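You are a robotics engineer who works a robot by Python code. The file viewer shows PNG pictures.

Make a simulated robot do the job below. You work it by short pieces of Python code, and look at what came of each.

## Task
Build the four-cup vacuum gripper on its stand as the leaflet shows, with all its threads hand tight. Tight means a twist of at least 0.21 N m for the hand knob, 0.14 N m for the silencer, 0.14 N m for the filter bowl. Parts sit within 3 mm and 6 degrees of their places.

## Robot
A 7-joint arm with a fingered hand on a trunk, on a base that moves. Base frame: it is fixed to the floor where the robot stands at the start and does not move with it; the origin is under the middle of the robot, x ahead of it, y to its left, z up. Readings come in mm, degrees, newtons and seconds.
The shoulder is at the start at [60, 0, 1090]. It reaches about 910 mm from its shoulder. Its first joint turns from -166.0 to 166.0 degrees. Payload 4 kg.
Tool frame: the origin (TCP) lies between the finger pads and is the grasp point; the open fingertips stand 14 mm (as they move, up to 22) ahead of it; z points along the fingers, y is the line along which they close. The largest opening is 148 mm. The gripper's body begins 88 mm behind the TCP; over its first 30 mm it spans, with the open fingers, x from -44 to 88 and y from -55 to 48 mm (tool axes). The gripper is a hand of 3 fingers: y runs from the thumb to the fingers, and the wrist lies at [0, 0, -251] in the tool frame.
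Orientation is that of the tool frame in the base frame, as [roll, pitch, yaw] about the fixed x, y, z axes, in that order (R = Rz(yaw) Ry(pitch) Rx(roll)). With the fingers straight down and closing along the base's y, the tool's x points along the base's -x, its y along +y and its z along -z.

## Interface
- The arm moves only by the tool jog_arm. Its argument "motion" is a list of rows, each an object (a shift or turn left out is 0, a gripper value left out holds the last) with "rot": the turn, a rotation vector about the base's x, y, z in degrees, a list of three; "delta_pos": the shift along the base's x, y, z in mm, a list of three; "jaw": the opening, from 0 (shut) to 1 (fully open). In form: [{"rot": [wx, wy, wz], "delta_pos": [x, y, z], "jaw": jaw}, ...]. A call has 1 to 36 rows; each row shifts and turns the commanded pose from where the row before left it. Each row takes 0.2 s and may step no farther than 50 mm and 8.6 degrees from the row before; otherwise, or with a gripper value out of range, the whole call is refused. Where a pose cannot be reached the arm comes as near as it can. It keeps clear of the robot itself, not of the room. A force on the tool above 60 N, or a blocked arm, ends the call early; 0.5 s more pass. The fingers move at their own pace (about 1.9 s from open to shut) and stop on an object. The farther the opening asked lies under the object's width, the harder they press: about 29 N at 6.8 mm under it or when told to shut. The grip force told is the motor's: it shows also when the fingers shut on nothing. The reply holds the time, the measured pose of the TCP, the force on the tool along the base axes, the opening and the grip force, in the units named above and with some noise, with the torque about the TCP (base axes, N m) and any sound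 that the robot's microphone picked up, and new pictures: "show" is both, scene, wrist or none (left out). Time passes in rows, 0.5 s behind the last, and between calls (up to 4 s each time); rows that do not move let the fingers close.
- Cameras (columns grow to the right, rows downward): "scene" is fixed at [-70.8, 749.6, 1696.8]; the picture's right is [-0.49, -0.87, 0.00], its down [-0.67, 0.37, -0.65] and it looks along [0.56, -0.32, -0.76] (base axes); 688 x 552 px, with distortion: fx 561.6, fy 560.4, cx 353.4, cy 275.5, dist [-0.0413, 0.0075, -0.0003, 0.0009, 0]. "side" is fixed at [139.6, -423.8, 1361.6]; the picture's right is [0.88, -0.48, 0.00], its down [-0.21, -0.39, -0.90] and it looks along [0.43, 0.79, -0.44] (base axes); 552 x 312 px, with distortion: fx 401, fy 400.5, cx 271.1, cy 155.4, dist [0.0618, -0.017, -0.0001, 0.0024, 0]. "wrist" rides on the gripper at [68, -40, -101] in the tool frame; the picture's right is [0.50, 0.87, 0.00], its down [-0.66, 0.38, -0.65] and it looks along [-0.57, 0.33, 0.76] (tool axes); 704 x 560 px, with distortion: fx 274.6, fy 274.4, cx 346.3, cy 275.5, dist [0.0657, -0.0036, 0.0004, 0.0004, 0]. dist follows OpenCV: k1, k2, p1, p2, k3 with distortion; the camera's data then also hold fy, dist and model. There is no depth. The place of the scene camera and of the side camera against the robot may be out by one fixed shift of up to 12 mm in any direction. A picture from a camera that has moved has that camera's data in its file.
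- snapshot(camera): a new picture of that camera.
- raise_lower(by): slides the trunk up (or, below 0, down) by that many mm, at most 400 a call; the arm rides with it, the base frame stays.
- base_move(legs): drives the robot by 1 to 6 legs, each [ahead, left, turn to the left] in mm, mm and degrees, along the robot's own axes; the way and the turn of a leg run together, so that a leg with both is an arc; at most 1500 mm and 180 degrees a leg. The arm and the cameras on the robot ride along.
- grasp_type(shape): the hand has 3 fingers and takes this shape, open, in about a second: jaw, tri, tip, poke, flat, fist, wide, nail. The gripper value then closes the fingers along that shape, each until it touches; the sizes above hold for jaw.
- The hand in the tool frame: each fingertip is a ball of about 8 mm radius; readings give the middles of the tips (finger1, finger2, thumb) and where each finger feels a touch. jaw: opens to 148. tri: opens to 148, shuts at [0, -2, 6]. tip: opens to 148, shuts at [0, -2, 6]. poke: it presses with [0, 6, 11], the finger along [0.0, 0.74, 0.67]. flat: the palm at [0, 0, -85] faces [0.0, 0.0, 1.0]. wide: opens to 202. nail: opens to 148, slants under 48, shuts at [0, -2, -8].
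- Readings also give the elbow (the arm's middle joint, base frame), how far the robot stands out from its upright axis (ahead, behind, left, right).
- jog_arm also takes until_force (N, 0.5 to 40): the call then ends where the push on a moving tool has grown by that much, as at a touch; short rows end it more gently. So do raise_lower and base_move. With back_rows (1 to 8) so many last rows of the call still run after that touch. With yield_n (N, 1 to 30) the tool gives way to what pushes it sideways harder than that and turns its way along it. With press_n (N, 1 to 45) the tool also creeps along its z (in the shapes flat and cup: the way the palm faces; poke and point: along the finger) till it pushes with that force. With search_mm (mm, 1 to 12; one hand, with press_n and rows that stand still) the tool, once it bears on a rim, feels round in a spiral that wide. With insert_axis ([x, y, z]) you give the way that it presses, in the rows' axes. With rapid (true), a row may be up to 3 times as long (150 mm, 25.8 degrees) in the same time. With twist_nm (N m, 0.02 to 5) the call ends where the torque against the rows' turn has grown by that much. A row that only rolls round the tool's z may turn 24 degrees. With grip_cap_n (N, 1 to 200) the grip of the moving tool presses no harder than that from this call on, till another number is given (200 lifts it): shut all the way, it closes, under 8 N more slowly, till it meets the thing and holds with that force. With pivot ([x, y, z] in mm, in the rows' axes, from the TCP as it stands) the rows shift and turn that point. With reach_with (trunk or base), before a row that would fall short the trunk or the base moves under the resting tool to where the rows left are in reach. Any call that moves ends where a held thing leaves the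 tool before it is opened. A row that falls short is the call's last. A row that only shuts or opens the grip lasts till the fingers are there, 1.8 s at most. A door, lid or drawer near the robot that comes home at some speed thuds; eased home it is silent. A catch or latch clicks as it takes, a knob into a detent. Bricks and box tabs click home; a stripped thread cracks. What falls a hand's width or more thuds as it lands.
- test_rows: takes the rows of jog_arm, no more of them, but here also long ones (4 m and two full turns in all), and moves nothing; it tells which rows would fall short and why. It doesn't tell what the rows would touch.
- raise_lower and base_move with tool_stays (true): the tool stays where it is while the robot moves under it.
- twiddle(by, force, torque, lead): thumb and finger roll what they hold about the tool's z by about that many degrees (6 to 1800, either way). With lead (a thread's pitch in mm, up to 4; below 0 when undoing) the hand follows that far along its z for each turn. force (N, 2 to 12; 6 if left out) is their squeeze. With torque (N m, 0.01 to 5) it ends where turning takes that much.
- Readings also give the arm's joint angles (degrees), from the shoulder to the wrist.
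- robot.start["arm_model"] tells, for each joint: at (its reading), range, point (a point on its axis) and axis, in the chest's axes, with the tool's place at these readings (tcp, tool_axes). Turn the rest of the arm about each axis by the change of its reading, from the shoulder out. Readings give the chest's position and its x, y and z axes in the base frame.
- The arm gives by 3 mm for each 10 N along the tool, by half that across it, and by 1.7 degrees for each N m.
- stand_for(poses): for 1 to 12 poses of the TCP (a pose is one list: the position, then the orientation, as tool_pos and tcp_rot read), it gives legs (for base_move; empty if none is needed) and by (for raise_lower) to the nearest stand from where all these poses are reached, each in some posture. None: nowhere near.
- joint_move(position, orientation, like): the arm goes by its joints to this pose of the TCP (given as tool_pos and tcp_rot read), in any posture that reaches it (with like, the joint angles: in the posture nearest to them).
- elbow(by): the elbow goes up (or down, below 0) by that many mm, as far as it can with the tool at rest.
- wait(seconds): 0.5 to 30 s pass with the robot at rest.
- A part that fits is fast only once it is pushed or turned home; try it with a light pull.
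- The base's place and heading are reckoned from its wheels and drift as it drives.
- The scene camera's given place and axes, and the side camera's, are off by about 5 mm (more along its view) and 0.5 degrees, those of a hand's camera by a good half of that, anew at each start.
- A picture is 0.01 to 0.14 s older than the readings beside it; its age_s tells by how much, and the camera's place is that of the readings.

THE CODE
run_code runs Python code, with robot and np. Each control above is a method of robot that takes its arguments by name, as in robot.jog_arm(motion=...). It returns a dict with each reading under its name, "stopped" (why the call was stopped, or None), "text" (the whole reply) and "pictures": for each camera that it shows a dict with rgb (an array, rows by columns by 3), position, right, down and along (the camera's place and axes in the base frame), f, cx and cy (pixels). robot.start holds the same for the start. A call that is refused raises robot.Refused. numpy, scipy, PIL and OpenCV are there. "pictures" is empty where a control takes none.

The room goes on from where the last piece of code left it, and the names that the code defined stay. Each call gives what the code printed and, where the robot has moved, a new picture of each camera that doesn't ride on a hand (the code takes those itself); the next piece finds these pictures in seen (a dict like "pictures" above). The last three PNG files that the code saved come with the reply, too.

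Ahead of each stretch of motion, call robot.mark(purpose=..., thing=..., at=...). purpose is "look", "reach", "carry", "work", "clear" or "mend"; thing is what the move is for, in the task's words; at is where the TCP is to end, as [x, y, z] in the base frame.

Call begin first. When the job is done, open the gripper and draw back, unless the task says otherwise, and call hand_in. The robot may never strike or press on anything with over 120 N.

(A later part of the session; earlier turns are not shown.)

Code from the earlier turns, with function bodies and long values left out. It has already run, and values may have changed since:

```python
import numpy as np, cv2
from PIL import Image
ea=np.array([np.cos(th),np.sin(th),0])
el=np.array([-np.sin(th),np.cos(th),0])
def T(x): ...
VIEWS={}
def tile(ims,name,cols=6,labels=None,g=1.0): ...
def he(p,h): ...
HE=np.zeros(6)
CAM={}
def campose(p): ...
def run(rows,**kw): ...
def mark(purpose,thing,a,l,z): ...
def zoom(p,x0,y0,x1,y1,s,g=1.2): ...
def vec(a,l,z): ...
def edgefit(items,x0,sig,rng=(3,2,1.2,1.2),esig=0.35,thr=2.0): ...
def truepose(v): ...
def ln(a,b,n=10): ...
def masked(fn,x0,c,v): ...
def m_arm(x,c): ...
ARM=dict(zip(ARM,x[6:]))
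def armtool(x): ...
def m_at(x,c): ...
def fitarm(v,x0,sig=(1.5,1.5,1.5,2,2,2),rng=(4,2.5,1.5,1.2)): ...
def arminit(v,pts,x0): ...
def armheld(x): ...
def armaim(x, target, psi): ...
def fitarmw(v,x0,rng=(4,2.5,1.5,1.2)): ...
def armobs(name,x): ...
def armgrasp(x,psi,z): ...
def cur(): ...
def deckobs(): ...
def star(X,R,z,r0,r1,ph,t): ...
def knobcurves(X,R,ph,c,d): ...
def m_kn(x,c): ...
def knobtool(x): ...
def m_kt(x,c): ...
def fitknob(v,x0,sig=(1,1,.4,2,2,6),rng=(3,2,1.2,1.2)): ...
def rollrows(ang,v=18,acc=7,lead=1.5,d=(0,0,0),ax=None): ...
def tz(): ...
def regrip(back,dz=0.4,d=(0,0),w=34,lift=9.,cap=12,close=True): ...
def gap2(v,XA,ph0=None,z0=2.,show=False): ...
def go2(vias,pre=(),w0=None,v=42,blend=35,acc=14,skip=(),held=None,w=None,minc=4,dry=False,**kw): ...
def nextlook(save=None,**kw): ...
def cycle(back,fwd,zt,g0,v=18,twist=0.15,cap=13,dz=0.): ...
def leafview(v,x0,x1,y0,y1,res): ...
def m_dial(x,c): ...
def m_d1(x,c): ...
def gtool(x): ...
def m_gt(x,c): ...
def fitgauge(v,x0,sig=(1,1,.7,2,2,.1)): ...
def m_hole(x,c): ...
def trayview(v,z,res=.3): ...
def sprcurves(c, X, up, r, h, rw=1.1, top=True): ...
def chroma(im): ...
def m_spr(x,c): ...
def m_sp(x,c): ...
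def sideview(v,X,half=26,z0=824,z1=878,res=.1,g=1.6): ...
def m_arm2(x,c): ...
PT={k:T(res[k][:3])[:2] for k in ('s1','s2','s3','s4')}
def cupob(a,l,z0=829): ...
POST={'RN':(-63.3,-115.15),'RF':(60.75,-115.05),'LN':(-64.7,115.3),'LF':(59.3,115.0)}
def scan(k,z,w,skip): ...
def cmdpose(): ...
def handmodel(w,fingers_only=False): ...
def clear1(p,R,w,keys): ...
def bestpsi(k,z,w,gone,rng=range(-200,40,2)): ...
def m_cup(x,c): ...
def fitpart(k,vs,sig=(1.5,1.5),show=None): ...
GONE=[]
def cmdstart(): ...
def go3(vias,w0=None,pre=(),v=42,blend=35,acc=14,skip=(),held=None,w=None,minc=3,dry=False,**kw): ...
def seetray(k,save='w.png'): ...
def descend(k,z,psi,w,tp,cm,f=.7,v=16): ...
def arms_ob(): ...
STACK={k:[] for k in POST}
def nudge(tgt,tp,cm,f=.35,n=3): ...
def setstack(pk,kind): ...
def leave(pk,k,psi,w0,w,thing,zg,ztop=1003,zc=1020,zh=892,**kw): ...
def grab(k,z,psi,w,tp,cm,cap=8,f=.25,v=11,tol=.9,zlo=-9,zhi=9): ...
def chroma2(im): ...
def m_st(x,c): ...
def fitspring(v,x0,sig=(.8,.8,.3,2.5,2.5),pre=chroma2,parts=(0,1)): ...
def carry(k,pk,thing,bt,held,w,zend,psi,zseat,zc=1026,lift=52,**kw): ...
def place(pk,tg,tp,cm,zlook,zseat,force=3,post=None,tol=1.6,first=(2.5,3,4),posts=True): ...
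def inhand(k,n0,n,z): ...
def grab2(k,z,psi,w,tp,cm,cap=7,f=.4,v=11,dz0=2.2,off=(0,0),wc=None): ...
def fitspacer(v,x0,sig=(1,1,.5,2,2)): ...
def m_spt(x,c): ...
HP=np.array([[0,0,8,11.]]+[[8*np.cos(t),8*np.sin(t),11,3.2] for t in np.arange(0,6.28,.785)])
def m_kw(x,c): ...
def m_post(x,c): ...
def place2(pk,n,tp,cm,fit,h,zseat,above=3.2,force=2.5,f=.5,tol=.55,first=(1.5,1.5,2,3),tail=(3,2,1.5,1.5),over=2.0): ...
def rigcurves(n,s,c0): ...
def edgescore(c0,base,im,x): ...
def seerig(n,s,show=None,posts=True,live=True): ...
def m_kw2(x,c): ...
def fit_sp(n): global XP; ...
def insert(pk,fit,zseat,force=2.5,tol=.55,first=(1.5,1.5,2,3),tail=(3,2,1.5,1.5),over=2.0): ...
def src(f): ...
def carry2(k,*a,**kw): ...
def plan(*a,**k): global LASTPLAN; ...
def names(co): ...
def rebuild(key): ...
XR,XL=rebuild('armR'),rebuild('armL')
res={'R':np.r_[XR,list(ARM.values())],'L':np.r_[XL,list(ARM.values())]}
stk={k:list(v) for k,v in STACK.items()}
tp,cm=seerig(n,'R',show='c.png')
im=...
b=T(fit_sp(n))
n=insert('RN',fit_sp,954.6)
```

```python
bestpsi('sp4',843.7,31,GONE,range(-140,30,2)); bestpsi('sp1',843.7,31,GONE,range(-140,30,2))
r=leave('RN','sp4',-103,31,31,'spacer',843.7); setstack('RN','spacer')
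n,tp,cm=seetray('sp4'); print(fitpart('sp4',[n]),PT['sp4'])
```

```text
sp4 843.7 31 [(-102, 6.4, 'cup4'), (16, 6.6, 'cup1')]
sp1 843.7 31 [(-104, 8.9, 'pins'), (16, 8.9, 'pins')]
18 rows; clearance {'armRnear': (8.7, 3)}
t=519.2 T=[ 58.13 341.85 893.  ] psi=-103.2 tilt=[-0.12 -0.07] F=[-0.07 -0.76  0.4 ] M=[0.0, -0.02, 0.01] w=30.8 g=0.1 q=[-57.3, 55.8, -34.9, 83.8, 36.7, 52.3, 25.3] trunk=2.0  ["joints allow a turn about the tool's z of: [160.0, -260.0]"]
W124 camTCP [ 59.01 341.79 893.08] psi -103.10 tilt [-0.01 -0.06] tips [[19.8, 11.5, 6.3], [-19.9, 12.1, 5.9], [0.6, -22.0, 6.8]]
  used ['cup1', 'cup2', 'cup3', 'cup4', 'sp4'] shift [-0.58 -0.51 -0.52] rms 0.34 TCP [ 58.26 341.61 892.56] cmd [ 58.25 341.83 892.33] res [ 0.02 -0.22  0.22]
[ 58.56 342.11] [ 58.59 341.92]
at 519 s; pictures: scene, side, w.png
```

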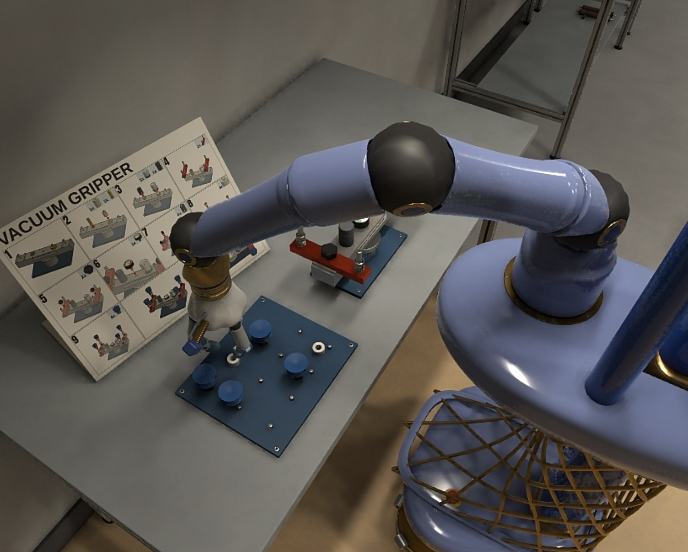

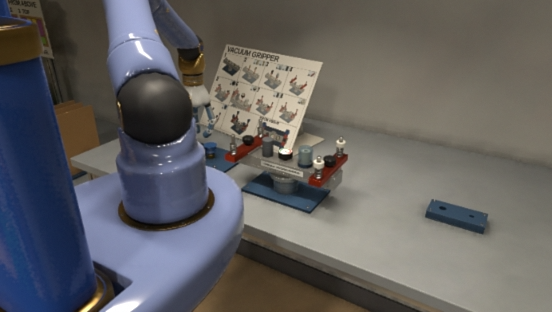

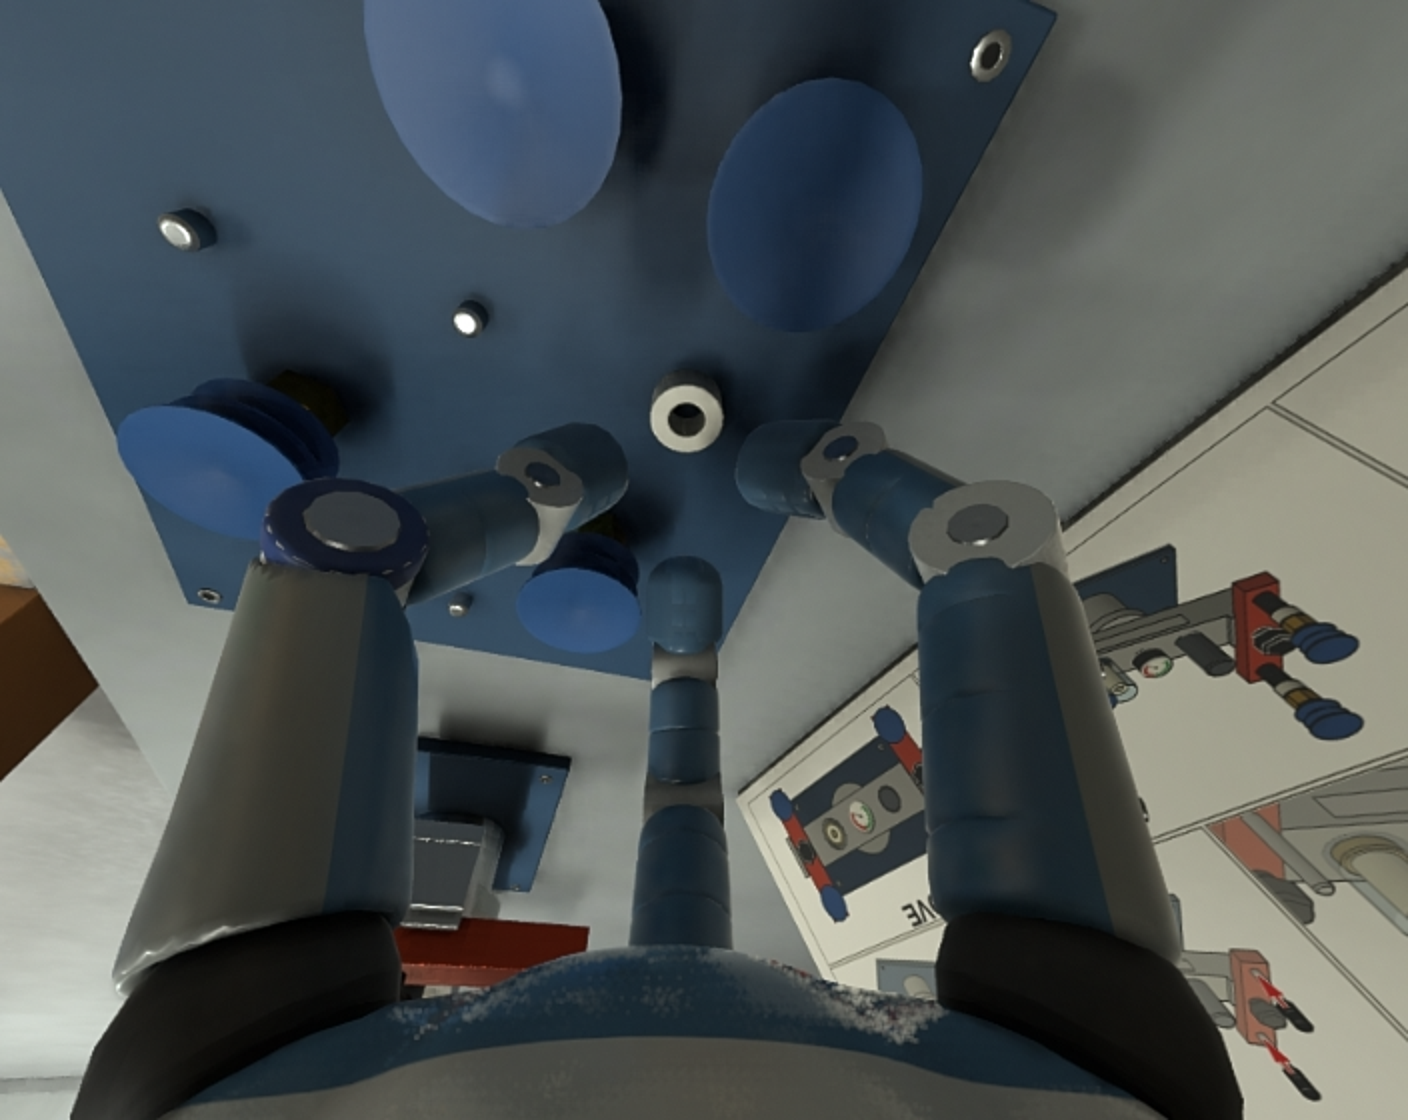

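```python
r=grab2('sp4',843.7,-103,31,tp,cm)
n,tp,cm=seetray('sp4',None)
XP,im=fitspacer(n,[0,0,2.0,0,0],sig=(2,2,1,1,1)); Image.fromarray(im).save('c.png')
```

```text
clearance {'cup1': (6.6, 17), 'cup4': (7.3, 17)}
t=520.8 T=[ 60.49 341.58 845.5 ] psi=-103.2 tilt=[-0.02 -0.1 ] F=[ 0.2   0.57 -0.1 ] M=[0.0, 0.02, -0.02] w=30.8 g=0.1 q=[-55.6, 60.6, -32.0, 82.8, 38.5, 47.9, 24.4] trunk=2.0  ["joints allow a turn about the tool's z of: [160.0, -260.0]"]
W125 camTCP [ 58.44 342.07 845.01] psi -103.14 tilt [-0.13 -0.05] tips [[19.8, 11.5, 6.3], [-19.9, 12.1, 5.9], [0.6, -22.0, 6.8]]
  used ['cup1', 'cup2', 'cup3', 'cup4', 'sp4'] shift [-0.54  0.23  0.48] rms 0.37 TCP [ 58.08 342.53 845.49] cmd [ 58.66 342.06 845.93] res [-0.58  0.47 -0.44]
  left [ 0.29 -0.21 -1.88] [-0.1   0.31]
t=522.6 T=[ 59.76 342.32 844.4 ] psi=-103.2 tilt=[-0.02 -0.1 ] F=[-0.6  -0.47  0.2 ] M=[0.01, 0.0, 0.02] w=17.5 g=6.8 q=[-55.6, 60.7, -31.9, 82.7, 38.5, 47.8, 24.4] trunk=2.0  ['mean force: [-0.15, -0.16, 0.06]', 'touch: [[10.2, 4.8, 4.5], [-8.8, 6.0, 6.5], [0.4, -11.1, 6.3]]', "joints allow a turn about the tool's z of: [160.0, -260.0]"]
W126 camTCP [ 57.54 342.79 843.3 ] psi -103.14 tilt [0.01 0.  ] tips [[13.8, 8.6, 4.9], [-13.3, 7.2, 6.3], [0.3, -16.7, 6.1]]
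  used ['cup1', 'cup2', 'cup3', 'cup4', 'sp4'] shift [0.36 0.32 0.95] rms 0.44 TCP [ 58.01 342.9  844.25] cmd [ 58.81 342.12 843.7 ] res [-0.8   0.77  0.55]
spacer in tool [ 1.18 -0.82  2.03 -0.38  0.03] bottom in tool [ 1.19 -0.74 14.03] rms 0.19 tips [ 0.69 -0.66  5.77] | bottom [ 57.56 344.23 830.22] up [-0.39  0.05]
at 523 s; pictures: scene, side, c.png
```

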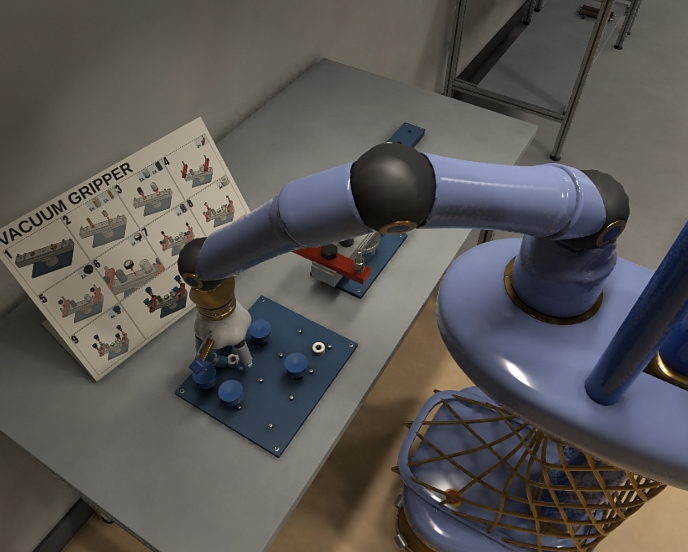

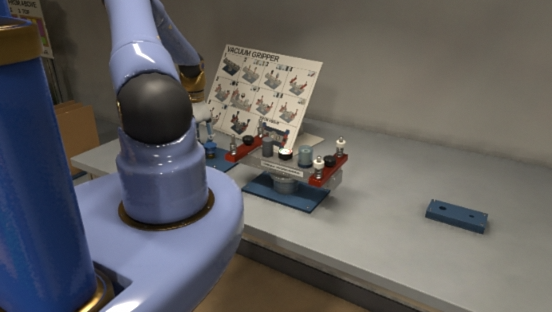

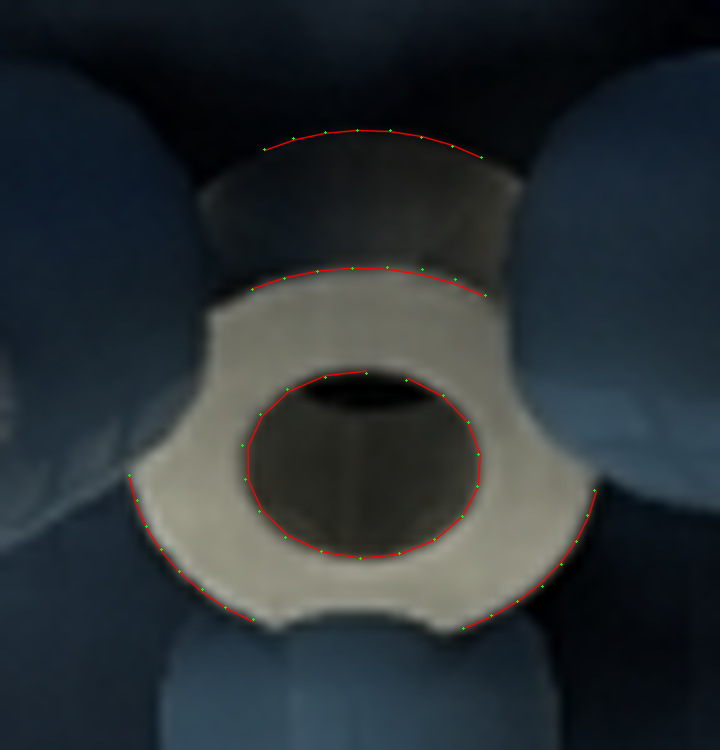

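```python
XP0=np.array([.9,-.6,2.3,0,0]); bt=gtool(XP0)[0]-gtool(XP0)[1]*12
carry2('sp4','LF','spacer',bt,HP,19,1002,-103,969,lift=66,zc=1020)
n=nextlook('w.png'); tp,cm=seerig(n,'L',show='c.png'); x_,im=fitspacer(n,XP0,sig=(2,2,1,1,1)); b=T(fit_sp(n)); print(b,np.array(POST['LF'])-b[:2],GONE)
```

```text
12 rows; clearance {'cup1': (8.2, 0), 'cup4': (8.2, 0), 'armLfar': (4.1, 35)}
t=525.5 T=[  59.39  112.58 1002.3 ] psi=-103.2 tilt=[-0.12 -0.07] F=[-0.26  0.14 -0.4 ] M=[0.0, 0.0, 0.0] w=18.1 g=7.4 q=[-43.9, 32.4, -43.2, 105.6, 27.3, 53.0, 2.1] trunk=2.0  ['touch: [[10.1, 5.2, 4.7], [-6.6, 5.2, 5.7], [0.6, -11.2, 5.7]]', "joints allow a turn about the tool's z of: [200.0, -250.0]"]
W127 camTCP [  59.1   111.3  1002.77] psi -103.15 tilt [-0.08 -0.07] tips [[13.8, 8.6, 4.9], [-12.7, 7.4, 4.6], [0.0, -15.1, 6.9]]
   W127 off prior [0.32 0.55 2.41] sd [0.04 0.05 0.16] rms 0.36 TCP [  59.05  111.94 1004.83] cmd [  59.78  113.89 1002.13] res [-0.74 -1.95  2.7 ]
spacer in tool [ 1.21 -0.47  2.13 -0.39 -1.01] bottom in tool [ 1.   -0.39 14.13] rms 0.34 tips [0.9  0.24 5.47] | bottom [ 58.87 112.99 990.71] up [-0.07  1.15]
spacer in tool [ 1.09 -0.43  2.28 -0.57 -1.06] bottom in tool [ 0.87 -0.31 14.27] rms 0.36 tips [0.9  0.24 5.47] | bottom [ 58.92 112.84 990.56] up [-0.24  1.23]
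[ 58.92 112.84 990.56] [0.38 2.16] ['s1', 's2', 's4', 's3', 'sp3', 'sp2', 'sp4']
at 525 s; pictures: scene, side, w.png, c.png
```

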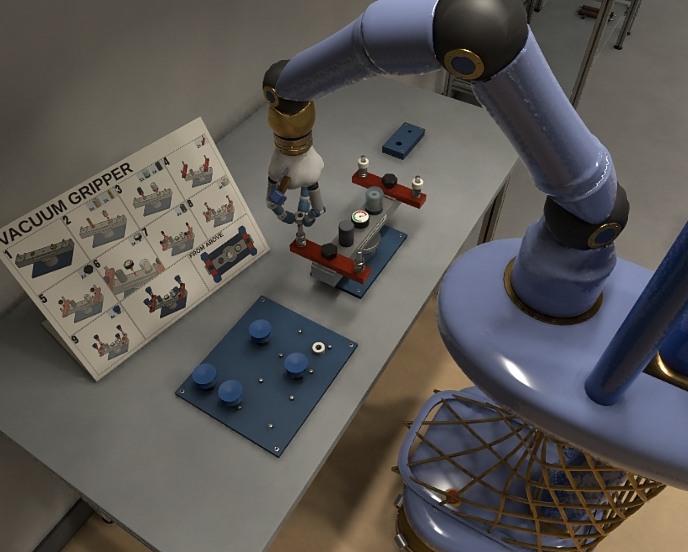

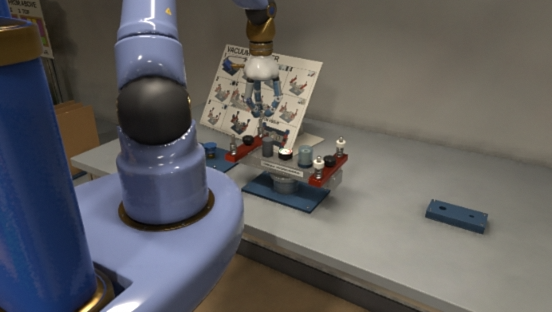

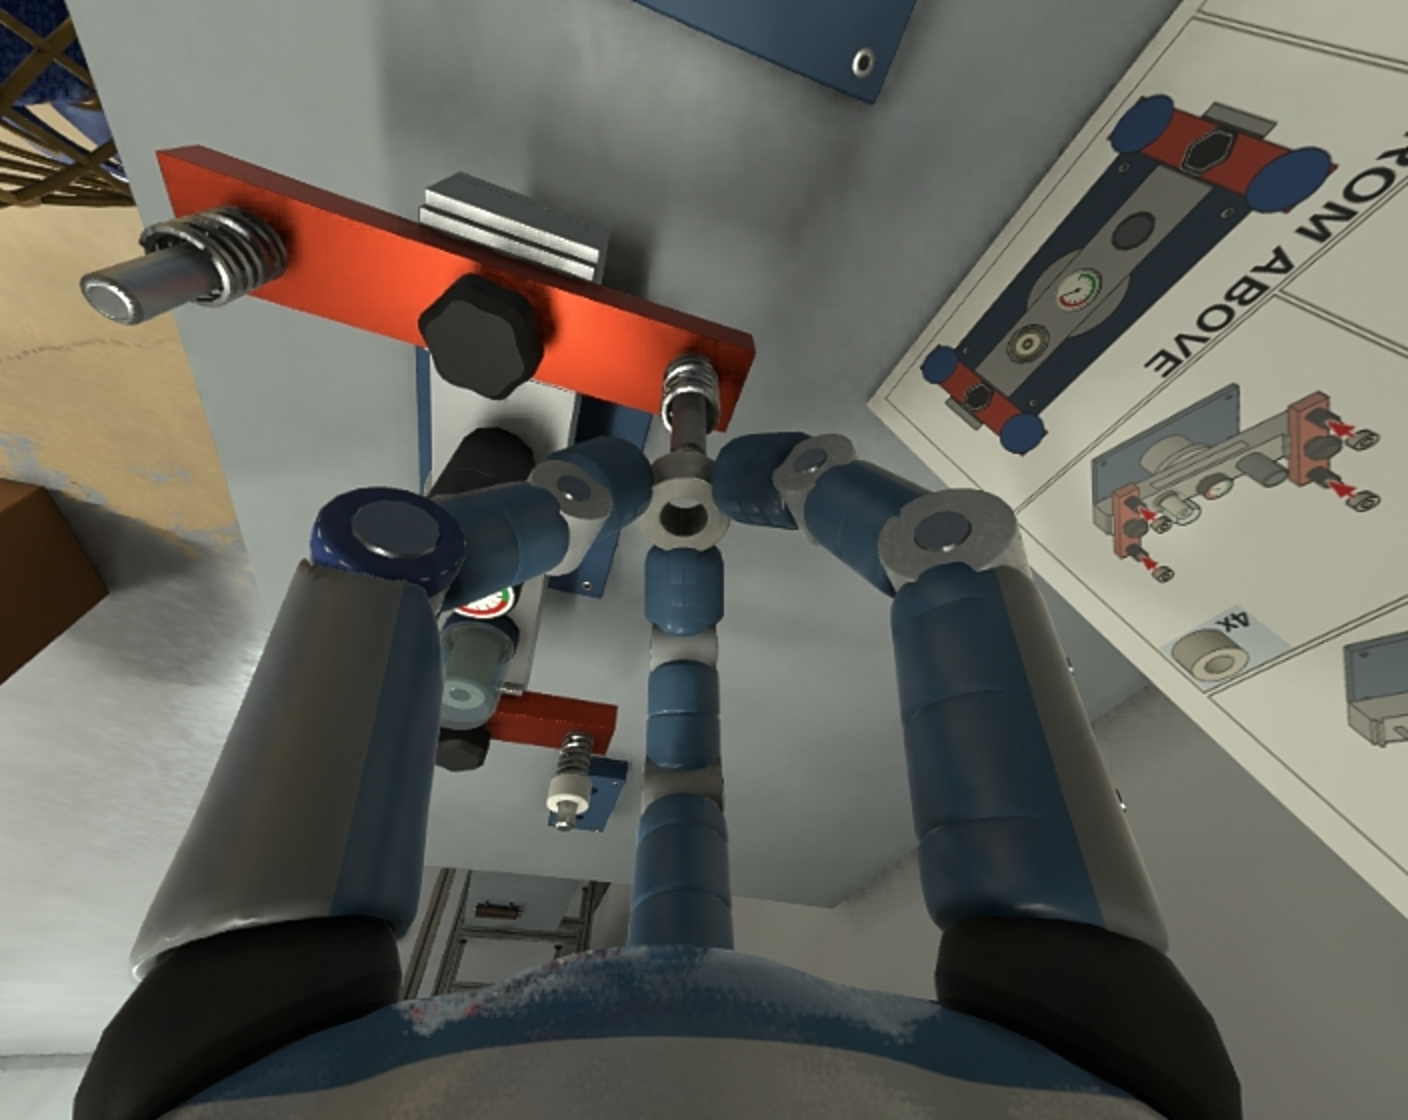

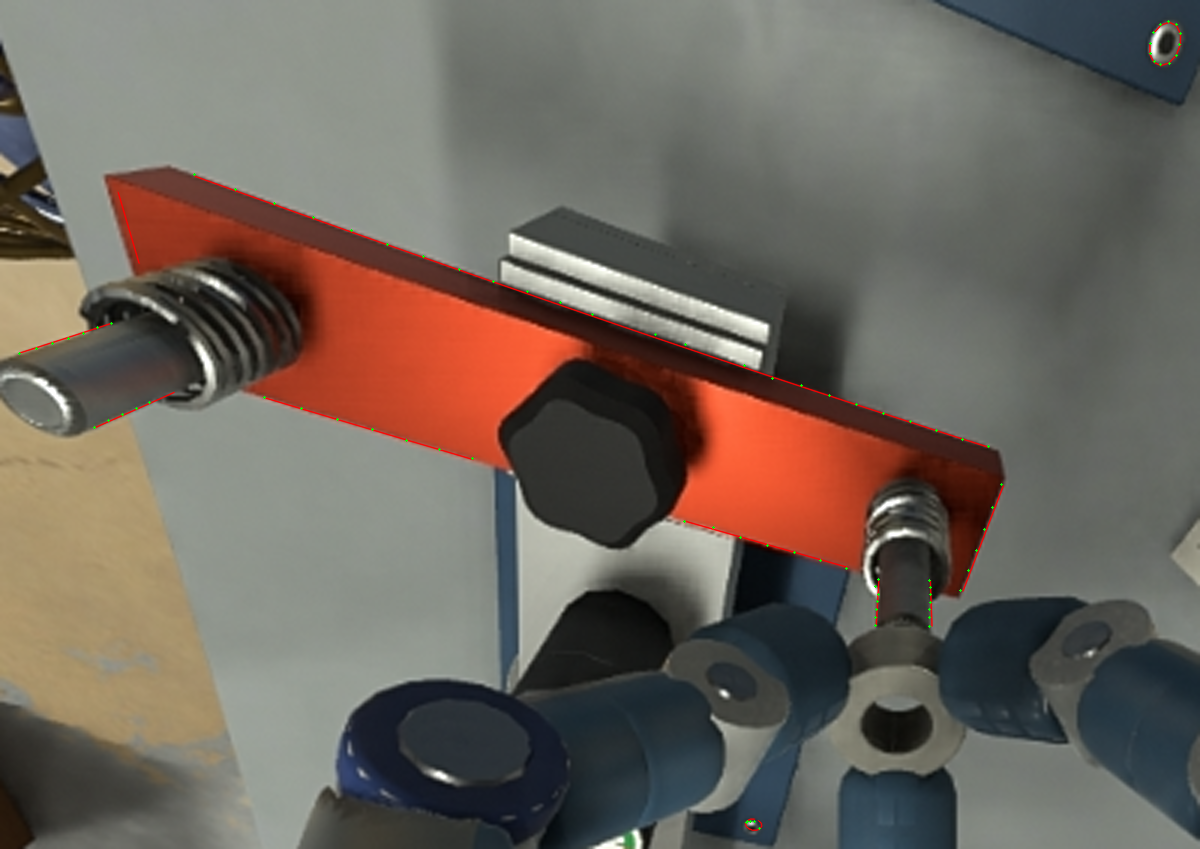

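```python
def subfits(n,s):
    c0=he(VIEWS[n],HE); keep=CAM[n]; CAM[n]=c0; base=rigcurves(n,s,c0); CAM[n]=keep; p=VIEWS[n]; xb=keep['position']-c0['position']
    info=[T(b.mean(0)) for b in base]; print([np.round(i).tolist() for i in info])
    sets={'all':lambda t:True,'arm':lambda t:900<t[2]<931,'arm+far post':lambda t:900<t[2]<931 or (t[2]>931 and t[0]>30),'arm+near post':lambda t:900<t[2]<931 or (t[2]>931 and t[0]<-30),'no screws':lambda t:t[2]>900}
    for nm,fn in sets.items():
        bb=[b for b,t in zip(base,info) if fn(t)]; f=lambda x,c:[b-xb-x[:3] for b in bb]
        y=edgefit([(c0,p['rgb'],f)],[0,0,-.7],[2,2,2],rng=(2,1.5,1.1,1.),thr=1.5); print(nm,np.round([y@ea,y@el,y[2]],2),'sd',edgefit.sd,'rms %.2f'%edgefit.rms)
subfits('W127','L')
p_=VIEWS['W127']; print(T(p_['tool_pos']),T(campose(p_)[0]))
Image.fromarray(tile([zoom(p_,30,60,160,180,7,1.1),zoom(p_,300,150,400,290,6,1.3)]) if False else zoom(p_,300,150,400,290,8,1.4)).save('c.png')
```

```text
[[-2.0, 130.0, 914.0], [78.0, 114.0, 929.0], [-49.0, 100.0, 929.0], [31.0, 100.0, 929.0], [-82.0, 123.0, 929.0], [-68.0, 120.0, 968.0], [-62.0, 112.0, 968.0], [54.0, 114.0, 968.0], [64.0, 117.0, 968.0], [46.0, -88.0, 831.0], [99.0, 203.0, 829.0]]
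all [-0.02  0.    0.09] sd [0.04 0.05 0.16] rms 0.37
arm [ 0.59 -0.54 -1.18] sd [0.07 0.08 0.15] rms 0.32
arm+far post [ 0.42 -0.61 -1.36] sd [0.06 0.07 0.15] rms 0.35
arm+near post [0.13 0.15 0.5 ] sd [0.05 0.09 0.18] rms 0.34
no screws [0.07 0.11 0.44] sd [0.04 0.06 0.17] rms 0.35
[  59.39  112.58 1002.3 ] [  59.1   111.3  1002.77]
at 525 s; pictures: c.png
```

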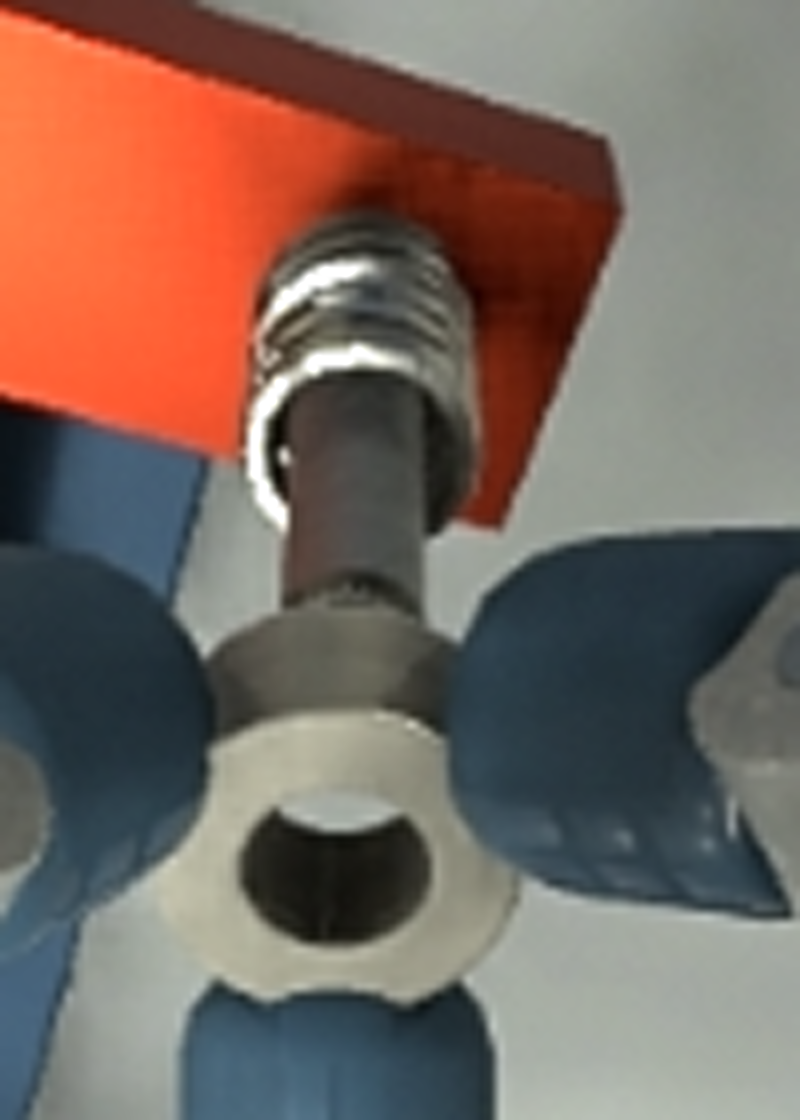

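```python
XP0=np.array([1.1,-.43,2.25,0,-.7]); cor=np.array(vec(.25,-.35,-.8)); fitc=lambda n:fit_sp(n)+cor
b=T(fitc(n))
mark('carry','spacer',*POST['LF'],969)
r=nudge(T(tp)+np.r_[np.array(POST['LF'])-b[:2],982.2-b[2]],tp,cm,f=.25)
n=insert('LF',fitc,954.6)
```

```text
spacer in tool [ 1.12 -0.41  2.27 -0.39 -1.34] bottom in tool [ 0.84 -0.33 14.26] rms 0.30 tips [0.9  0.24 5.47] | bottom [ 58.9  112.81 990.57] up [0.   1.46]
t=526.4 T=[ 59.36 113.16 997.  ] psi=-103.2 tilt=[-0.02 -0.1 ] F=[-0.17  0.32  0.2 ] M=[0.02, -0.01, 0.03] w=18.1 g=6.7 q=[-43.9, 32.8, -42.8, 106.0, 27.7, 52.1, 2.0] trunk=2.0  ['touch: [[10.6, 5.2, 5.4], [-7.3, 5.8, 5.9], [1.7, -11.1, 6.2]]', "joints allow a turn about the tool's z of: [200.0, -250.0]"]
W128 camTCP [ 59.56 112.73 997.71] psi -103.11 tilt [-0.   -0.16] tips [[13.8, 8.6, 4.9], [-12.7, 7.4, 4.6], [0.0, -15.1, 6.9]]
   W128 off prior [-1.15  1.    1.73] sd [0.04 0.06 0.15] rms 0.36 TCP [ 58.21 114.09 998.98] cmd [ 59.36 114.81 996.53] res [-1.15 -0.72  2.44]
spacer in tool [ 1.18 -0.45  2.19 -0.36 -1.  ] bottom in tool [ 0.97 -0.38 14.19] rms 0.35 tips [0.9  0.24 5.47] | bottom [ 58.06 115.08 984.78] up [-0.12  1.21]
  left [0.99 0.27] gap 5.4
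t=528.3 T=[ 60.74 114.   987.3 ] psi=-103.2 tilt=[-0.12 -0.07] F=[-0.31 -1.2   0.3 ] M=[-0.03, 0.0, 0.04] w=18.1 g=7.5 q=[-44.1, 34.5, -43.0, 106.3, 29.7, 51.1, 0.8] trunk=2.0 stopped in row 7: the force on the tool changed by as much as was asked; the commanded pose now lies on the row's line, as far along as the tool got ['touch: [[9.1, 6.6, 4.9], [-8.7, 7.8, 5.6], [1.9, -11.0, 5.0]]', "joints allow a turn about the tool's z of: [200.0, -250.0]", "stopped in row 7: the force on the tool changed by as much as was asked; the commanded pose now lies on the row's line, as far along as the tool got"]
W129 camTCP [ 59.5  114.69 985.16] psi -103.13 tilt [-0.12 -0.15] tips [[13.8, 8.6, 4.9], [-13.6, 7.9, 5.7], [0.4, -16.5, 4.8]]
   W129 off prior [-0.89  1.11  2.11] sd [0.05 0.08 0.15] rms 0.36 TCP [ 59.08 115.52 988.1 ] cmd [ 60.51 115.14 987.2 ] res [-1.44  0.39  0.9 ]
spacer in tool [ 0.97 -0.19  2.03 -0.11 -0.97] bottom in tool [ 0.77 -0.17 14.03] rms 0.20 tips [ 0.32 -0.33  5.13] | bottom [ 59.06 116.27 974.06] up [0.23 1.12]
  lower end [ 59.31 115.92 973.26] seat 954.6
at 528 s; pictures: scene, side, c.png, w.png
```

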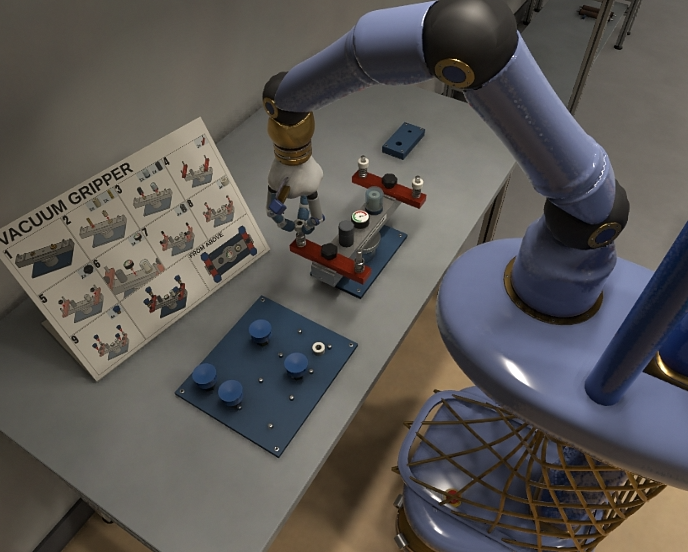

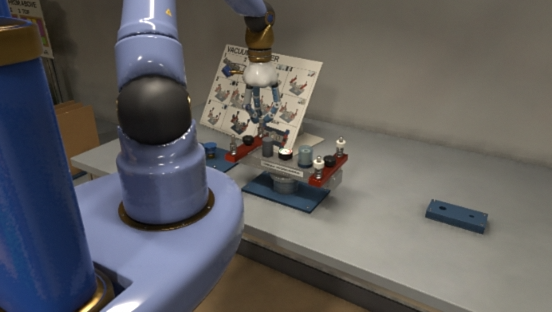

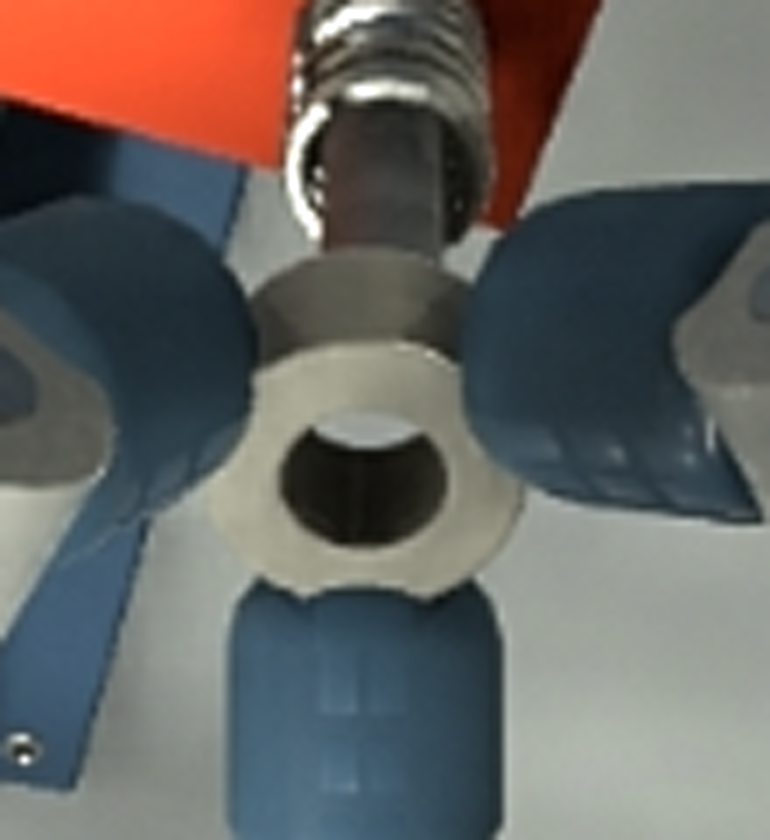

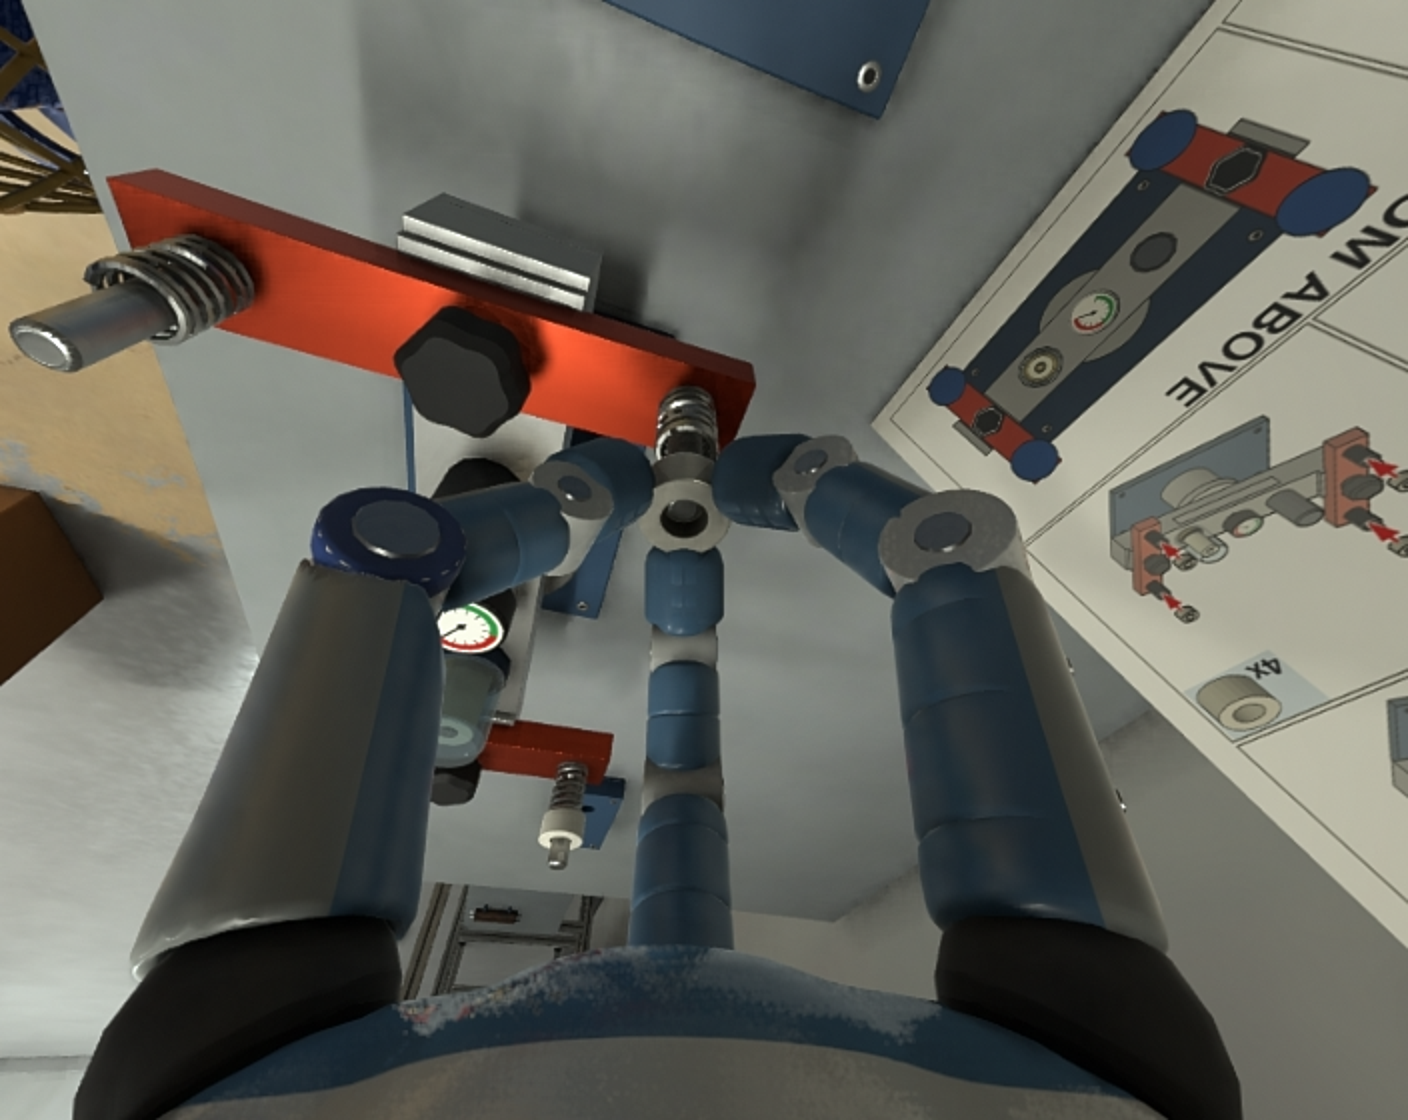

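```python
st=[2,3.5,4,4,3,2,1.2,1.2]
rows=[{'delta_pos':vec(0,-.35 if i<2 else 0,-s)} for i,s in enumerate(st)]
r=run(rows,until_force=3.5)
n=nextlook('w.png'); tp,cm=seerig(n,'L'); print(T(fitc(n)))
```

```text
t=530.7 T=[ 60.19 113.85 968.9 ] psi=-103.2 tilt=[-0.02 -0.1 ] F=[-0.04  0.14  1.4 ] M=[-0.01, -0.02, 0.0] w=18.7 g=6.8 q=[-42.9, 36.1, -41.4, 107.1, 31.1, 48.8, -0.3] trunk=2.0 stopped in row 8: the force on the tool changed by as much as was asked; the commanded pose now lies on the row's line, as far along as the tool got ['touch: [[9.0, 6.3, 5.0], [-7.6, 7.0, 5.6], [1.6, -9.9, 4.7]]', "joints allow a turn about the tool's z of: [200.0, -250.0]", "stopped in row 8: the force on the tool changed by as much as was asked; the commanded pose now lies on the row's line, as far along as the tool got"]
W130 camTCP [ 58.67 115.29 968.68] psi -103.02 tilt [-0.09 -0.08] tips [[13.8, 8.6, 4.9], [-13.1, 7.8, 5.8], [0.4, -16.5, 4.8]]
   W130 off prior [0.13 0.78 0.48] sd [0.07 0.07 0.1 ] rms 0.32 TCP [ 59.12 115.   969.12] cmd [ 60.49 113.98 968.3 ] res [-1.37  1.01  0.82]
spacer in tool [ 0.73  0.06  1.83 -0.24 -0.74] bottom in tool [ 0.58  0.11 13.82] rms 0.27 tips [ 0.61 -0.48  5.17] | bottom [ 59.33 115.51 955.29] up [0.02 0.86]
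[ 59.58 115.16 954.49]
at 531 s; pictures: scene, side, w.png
```

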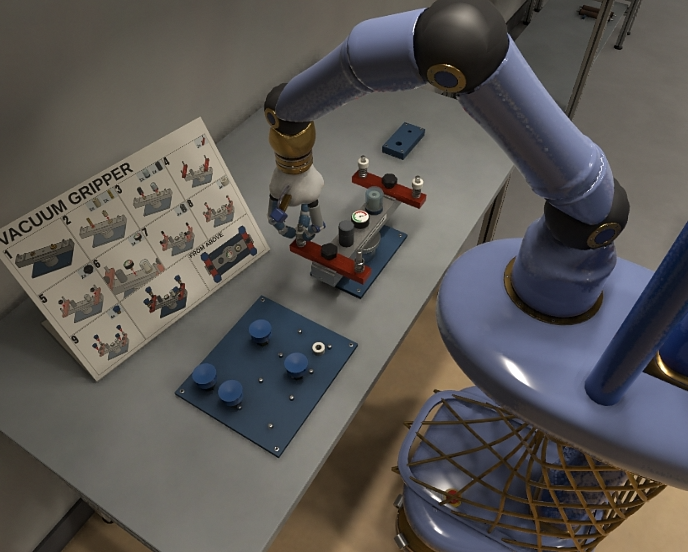

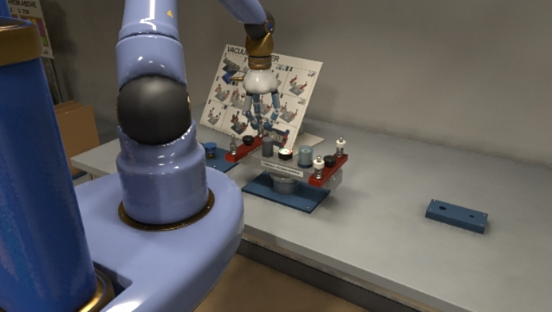

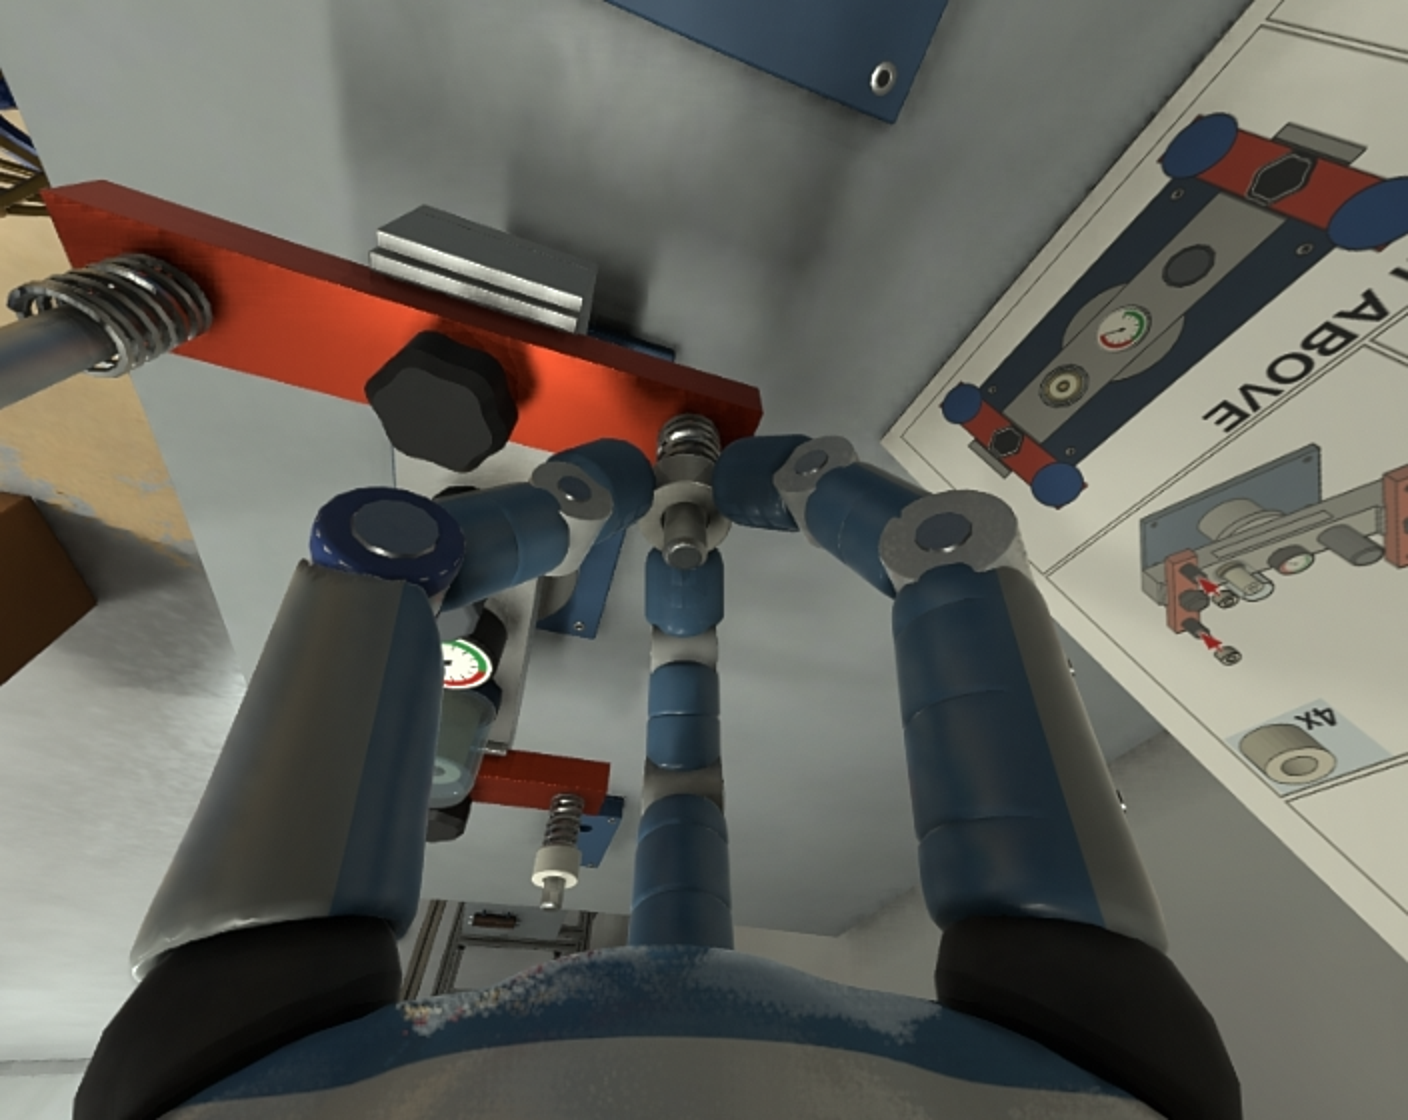

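```python
r=leave('LF','sp1',-104,31,31,'spacer',843.7); setstack('LF','spacer')
n,tp,cm=seetray('sp1'); print(fitpart('sp1',[n]),PT['sp1'])
```

```text
12 rows; clearance {'armLfar': (8.1, 0)}
t=534.4 T=[-58.22 244.69 892.8 ] psi=-103.6 tilt=[0.32 0.03] F=[0.91 0.41 0.2 ] M=[-0.02, -0.02, 0.01] w=31.5 g=0.1 q=[-60.9, 37.0, -31.9, 121.2, 37.2, 31.6, 16.0] trunk=2.0  ["joints allow a turn about the tool's z of: [180.0, -280.0]"]
W131 camTCP [-57.85 244.71 892.37] psi -103.70 tilt [0.23 0.02] tips [[20.2, 11.4, 6.3], [-19.8, 11.5, 6.4], [-0.1, -22.9, 5.4]]
  used ['cup1', 'cup2', 'sp1'] shift [-0.29 -0.43 -0.27] rms 0.32 TCP [-58.3  244.47 892.1 ] cmd [-58.17 244.72 892.43] res [-0.14 -0.25 -0.34]
[-58.32 244.91] [-58.09 244.7 ]
at 534 s; pictures: scene, side, w.png
```

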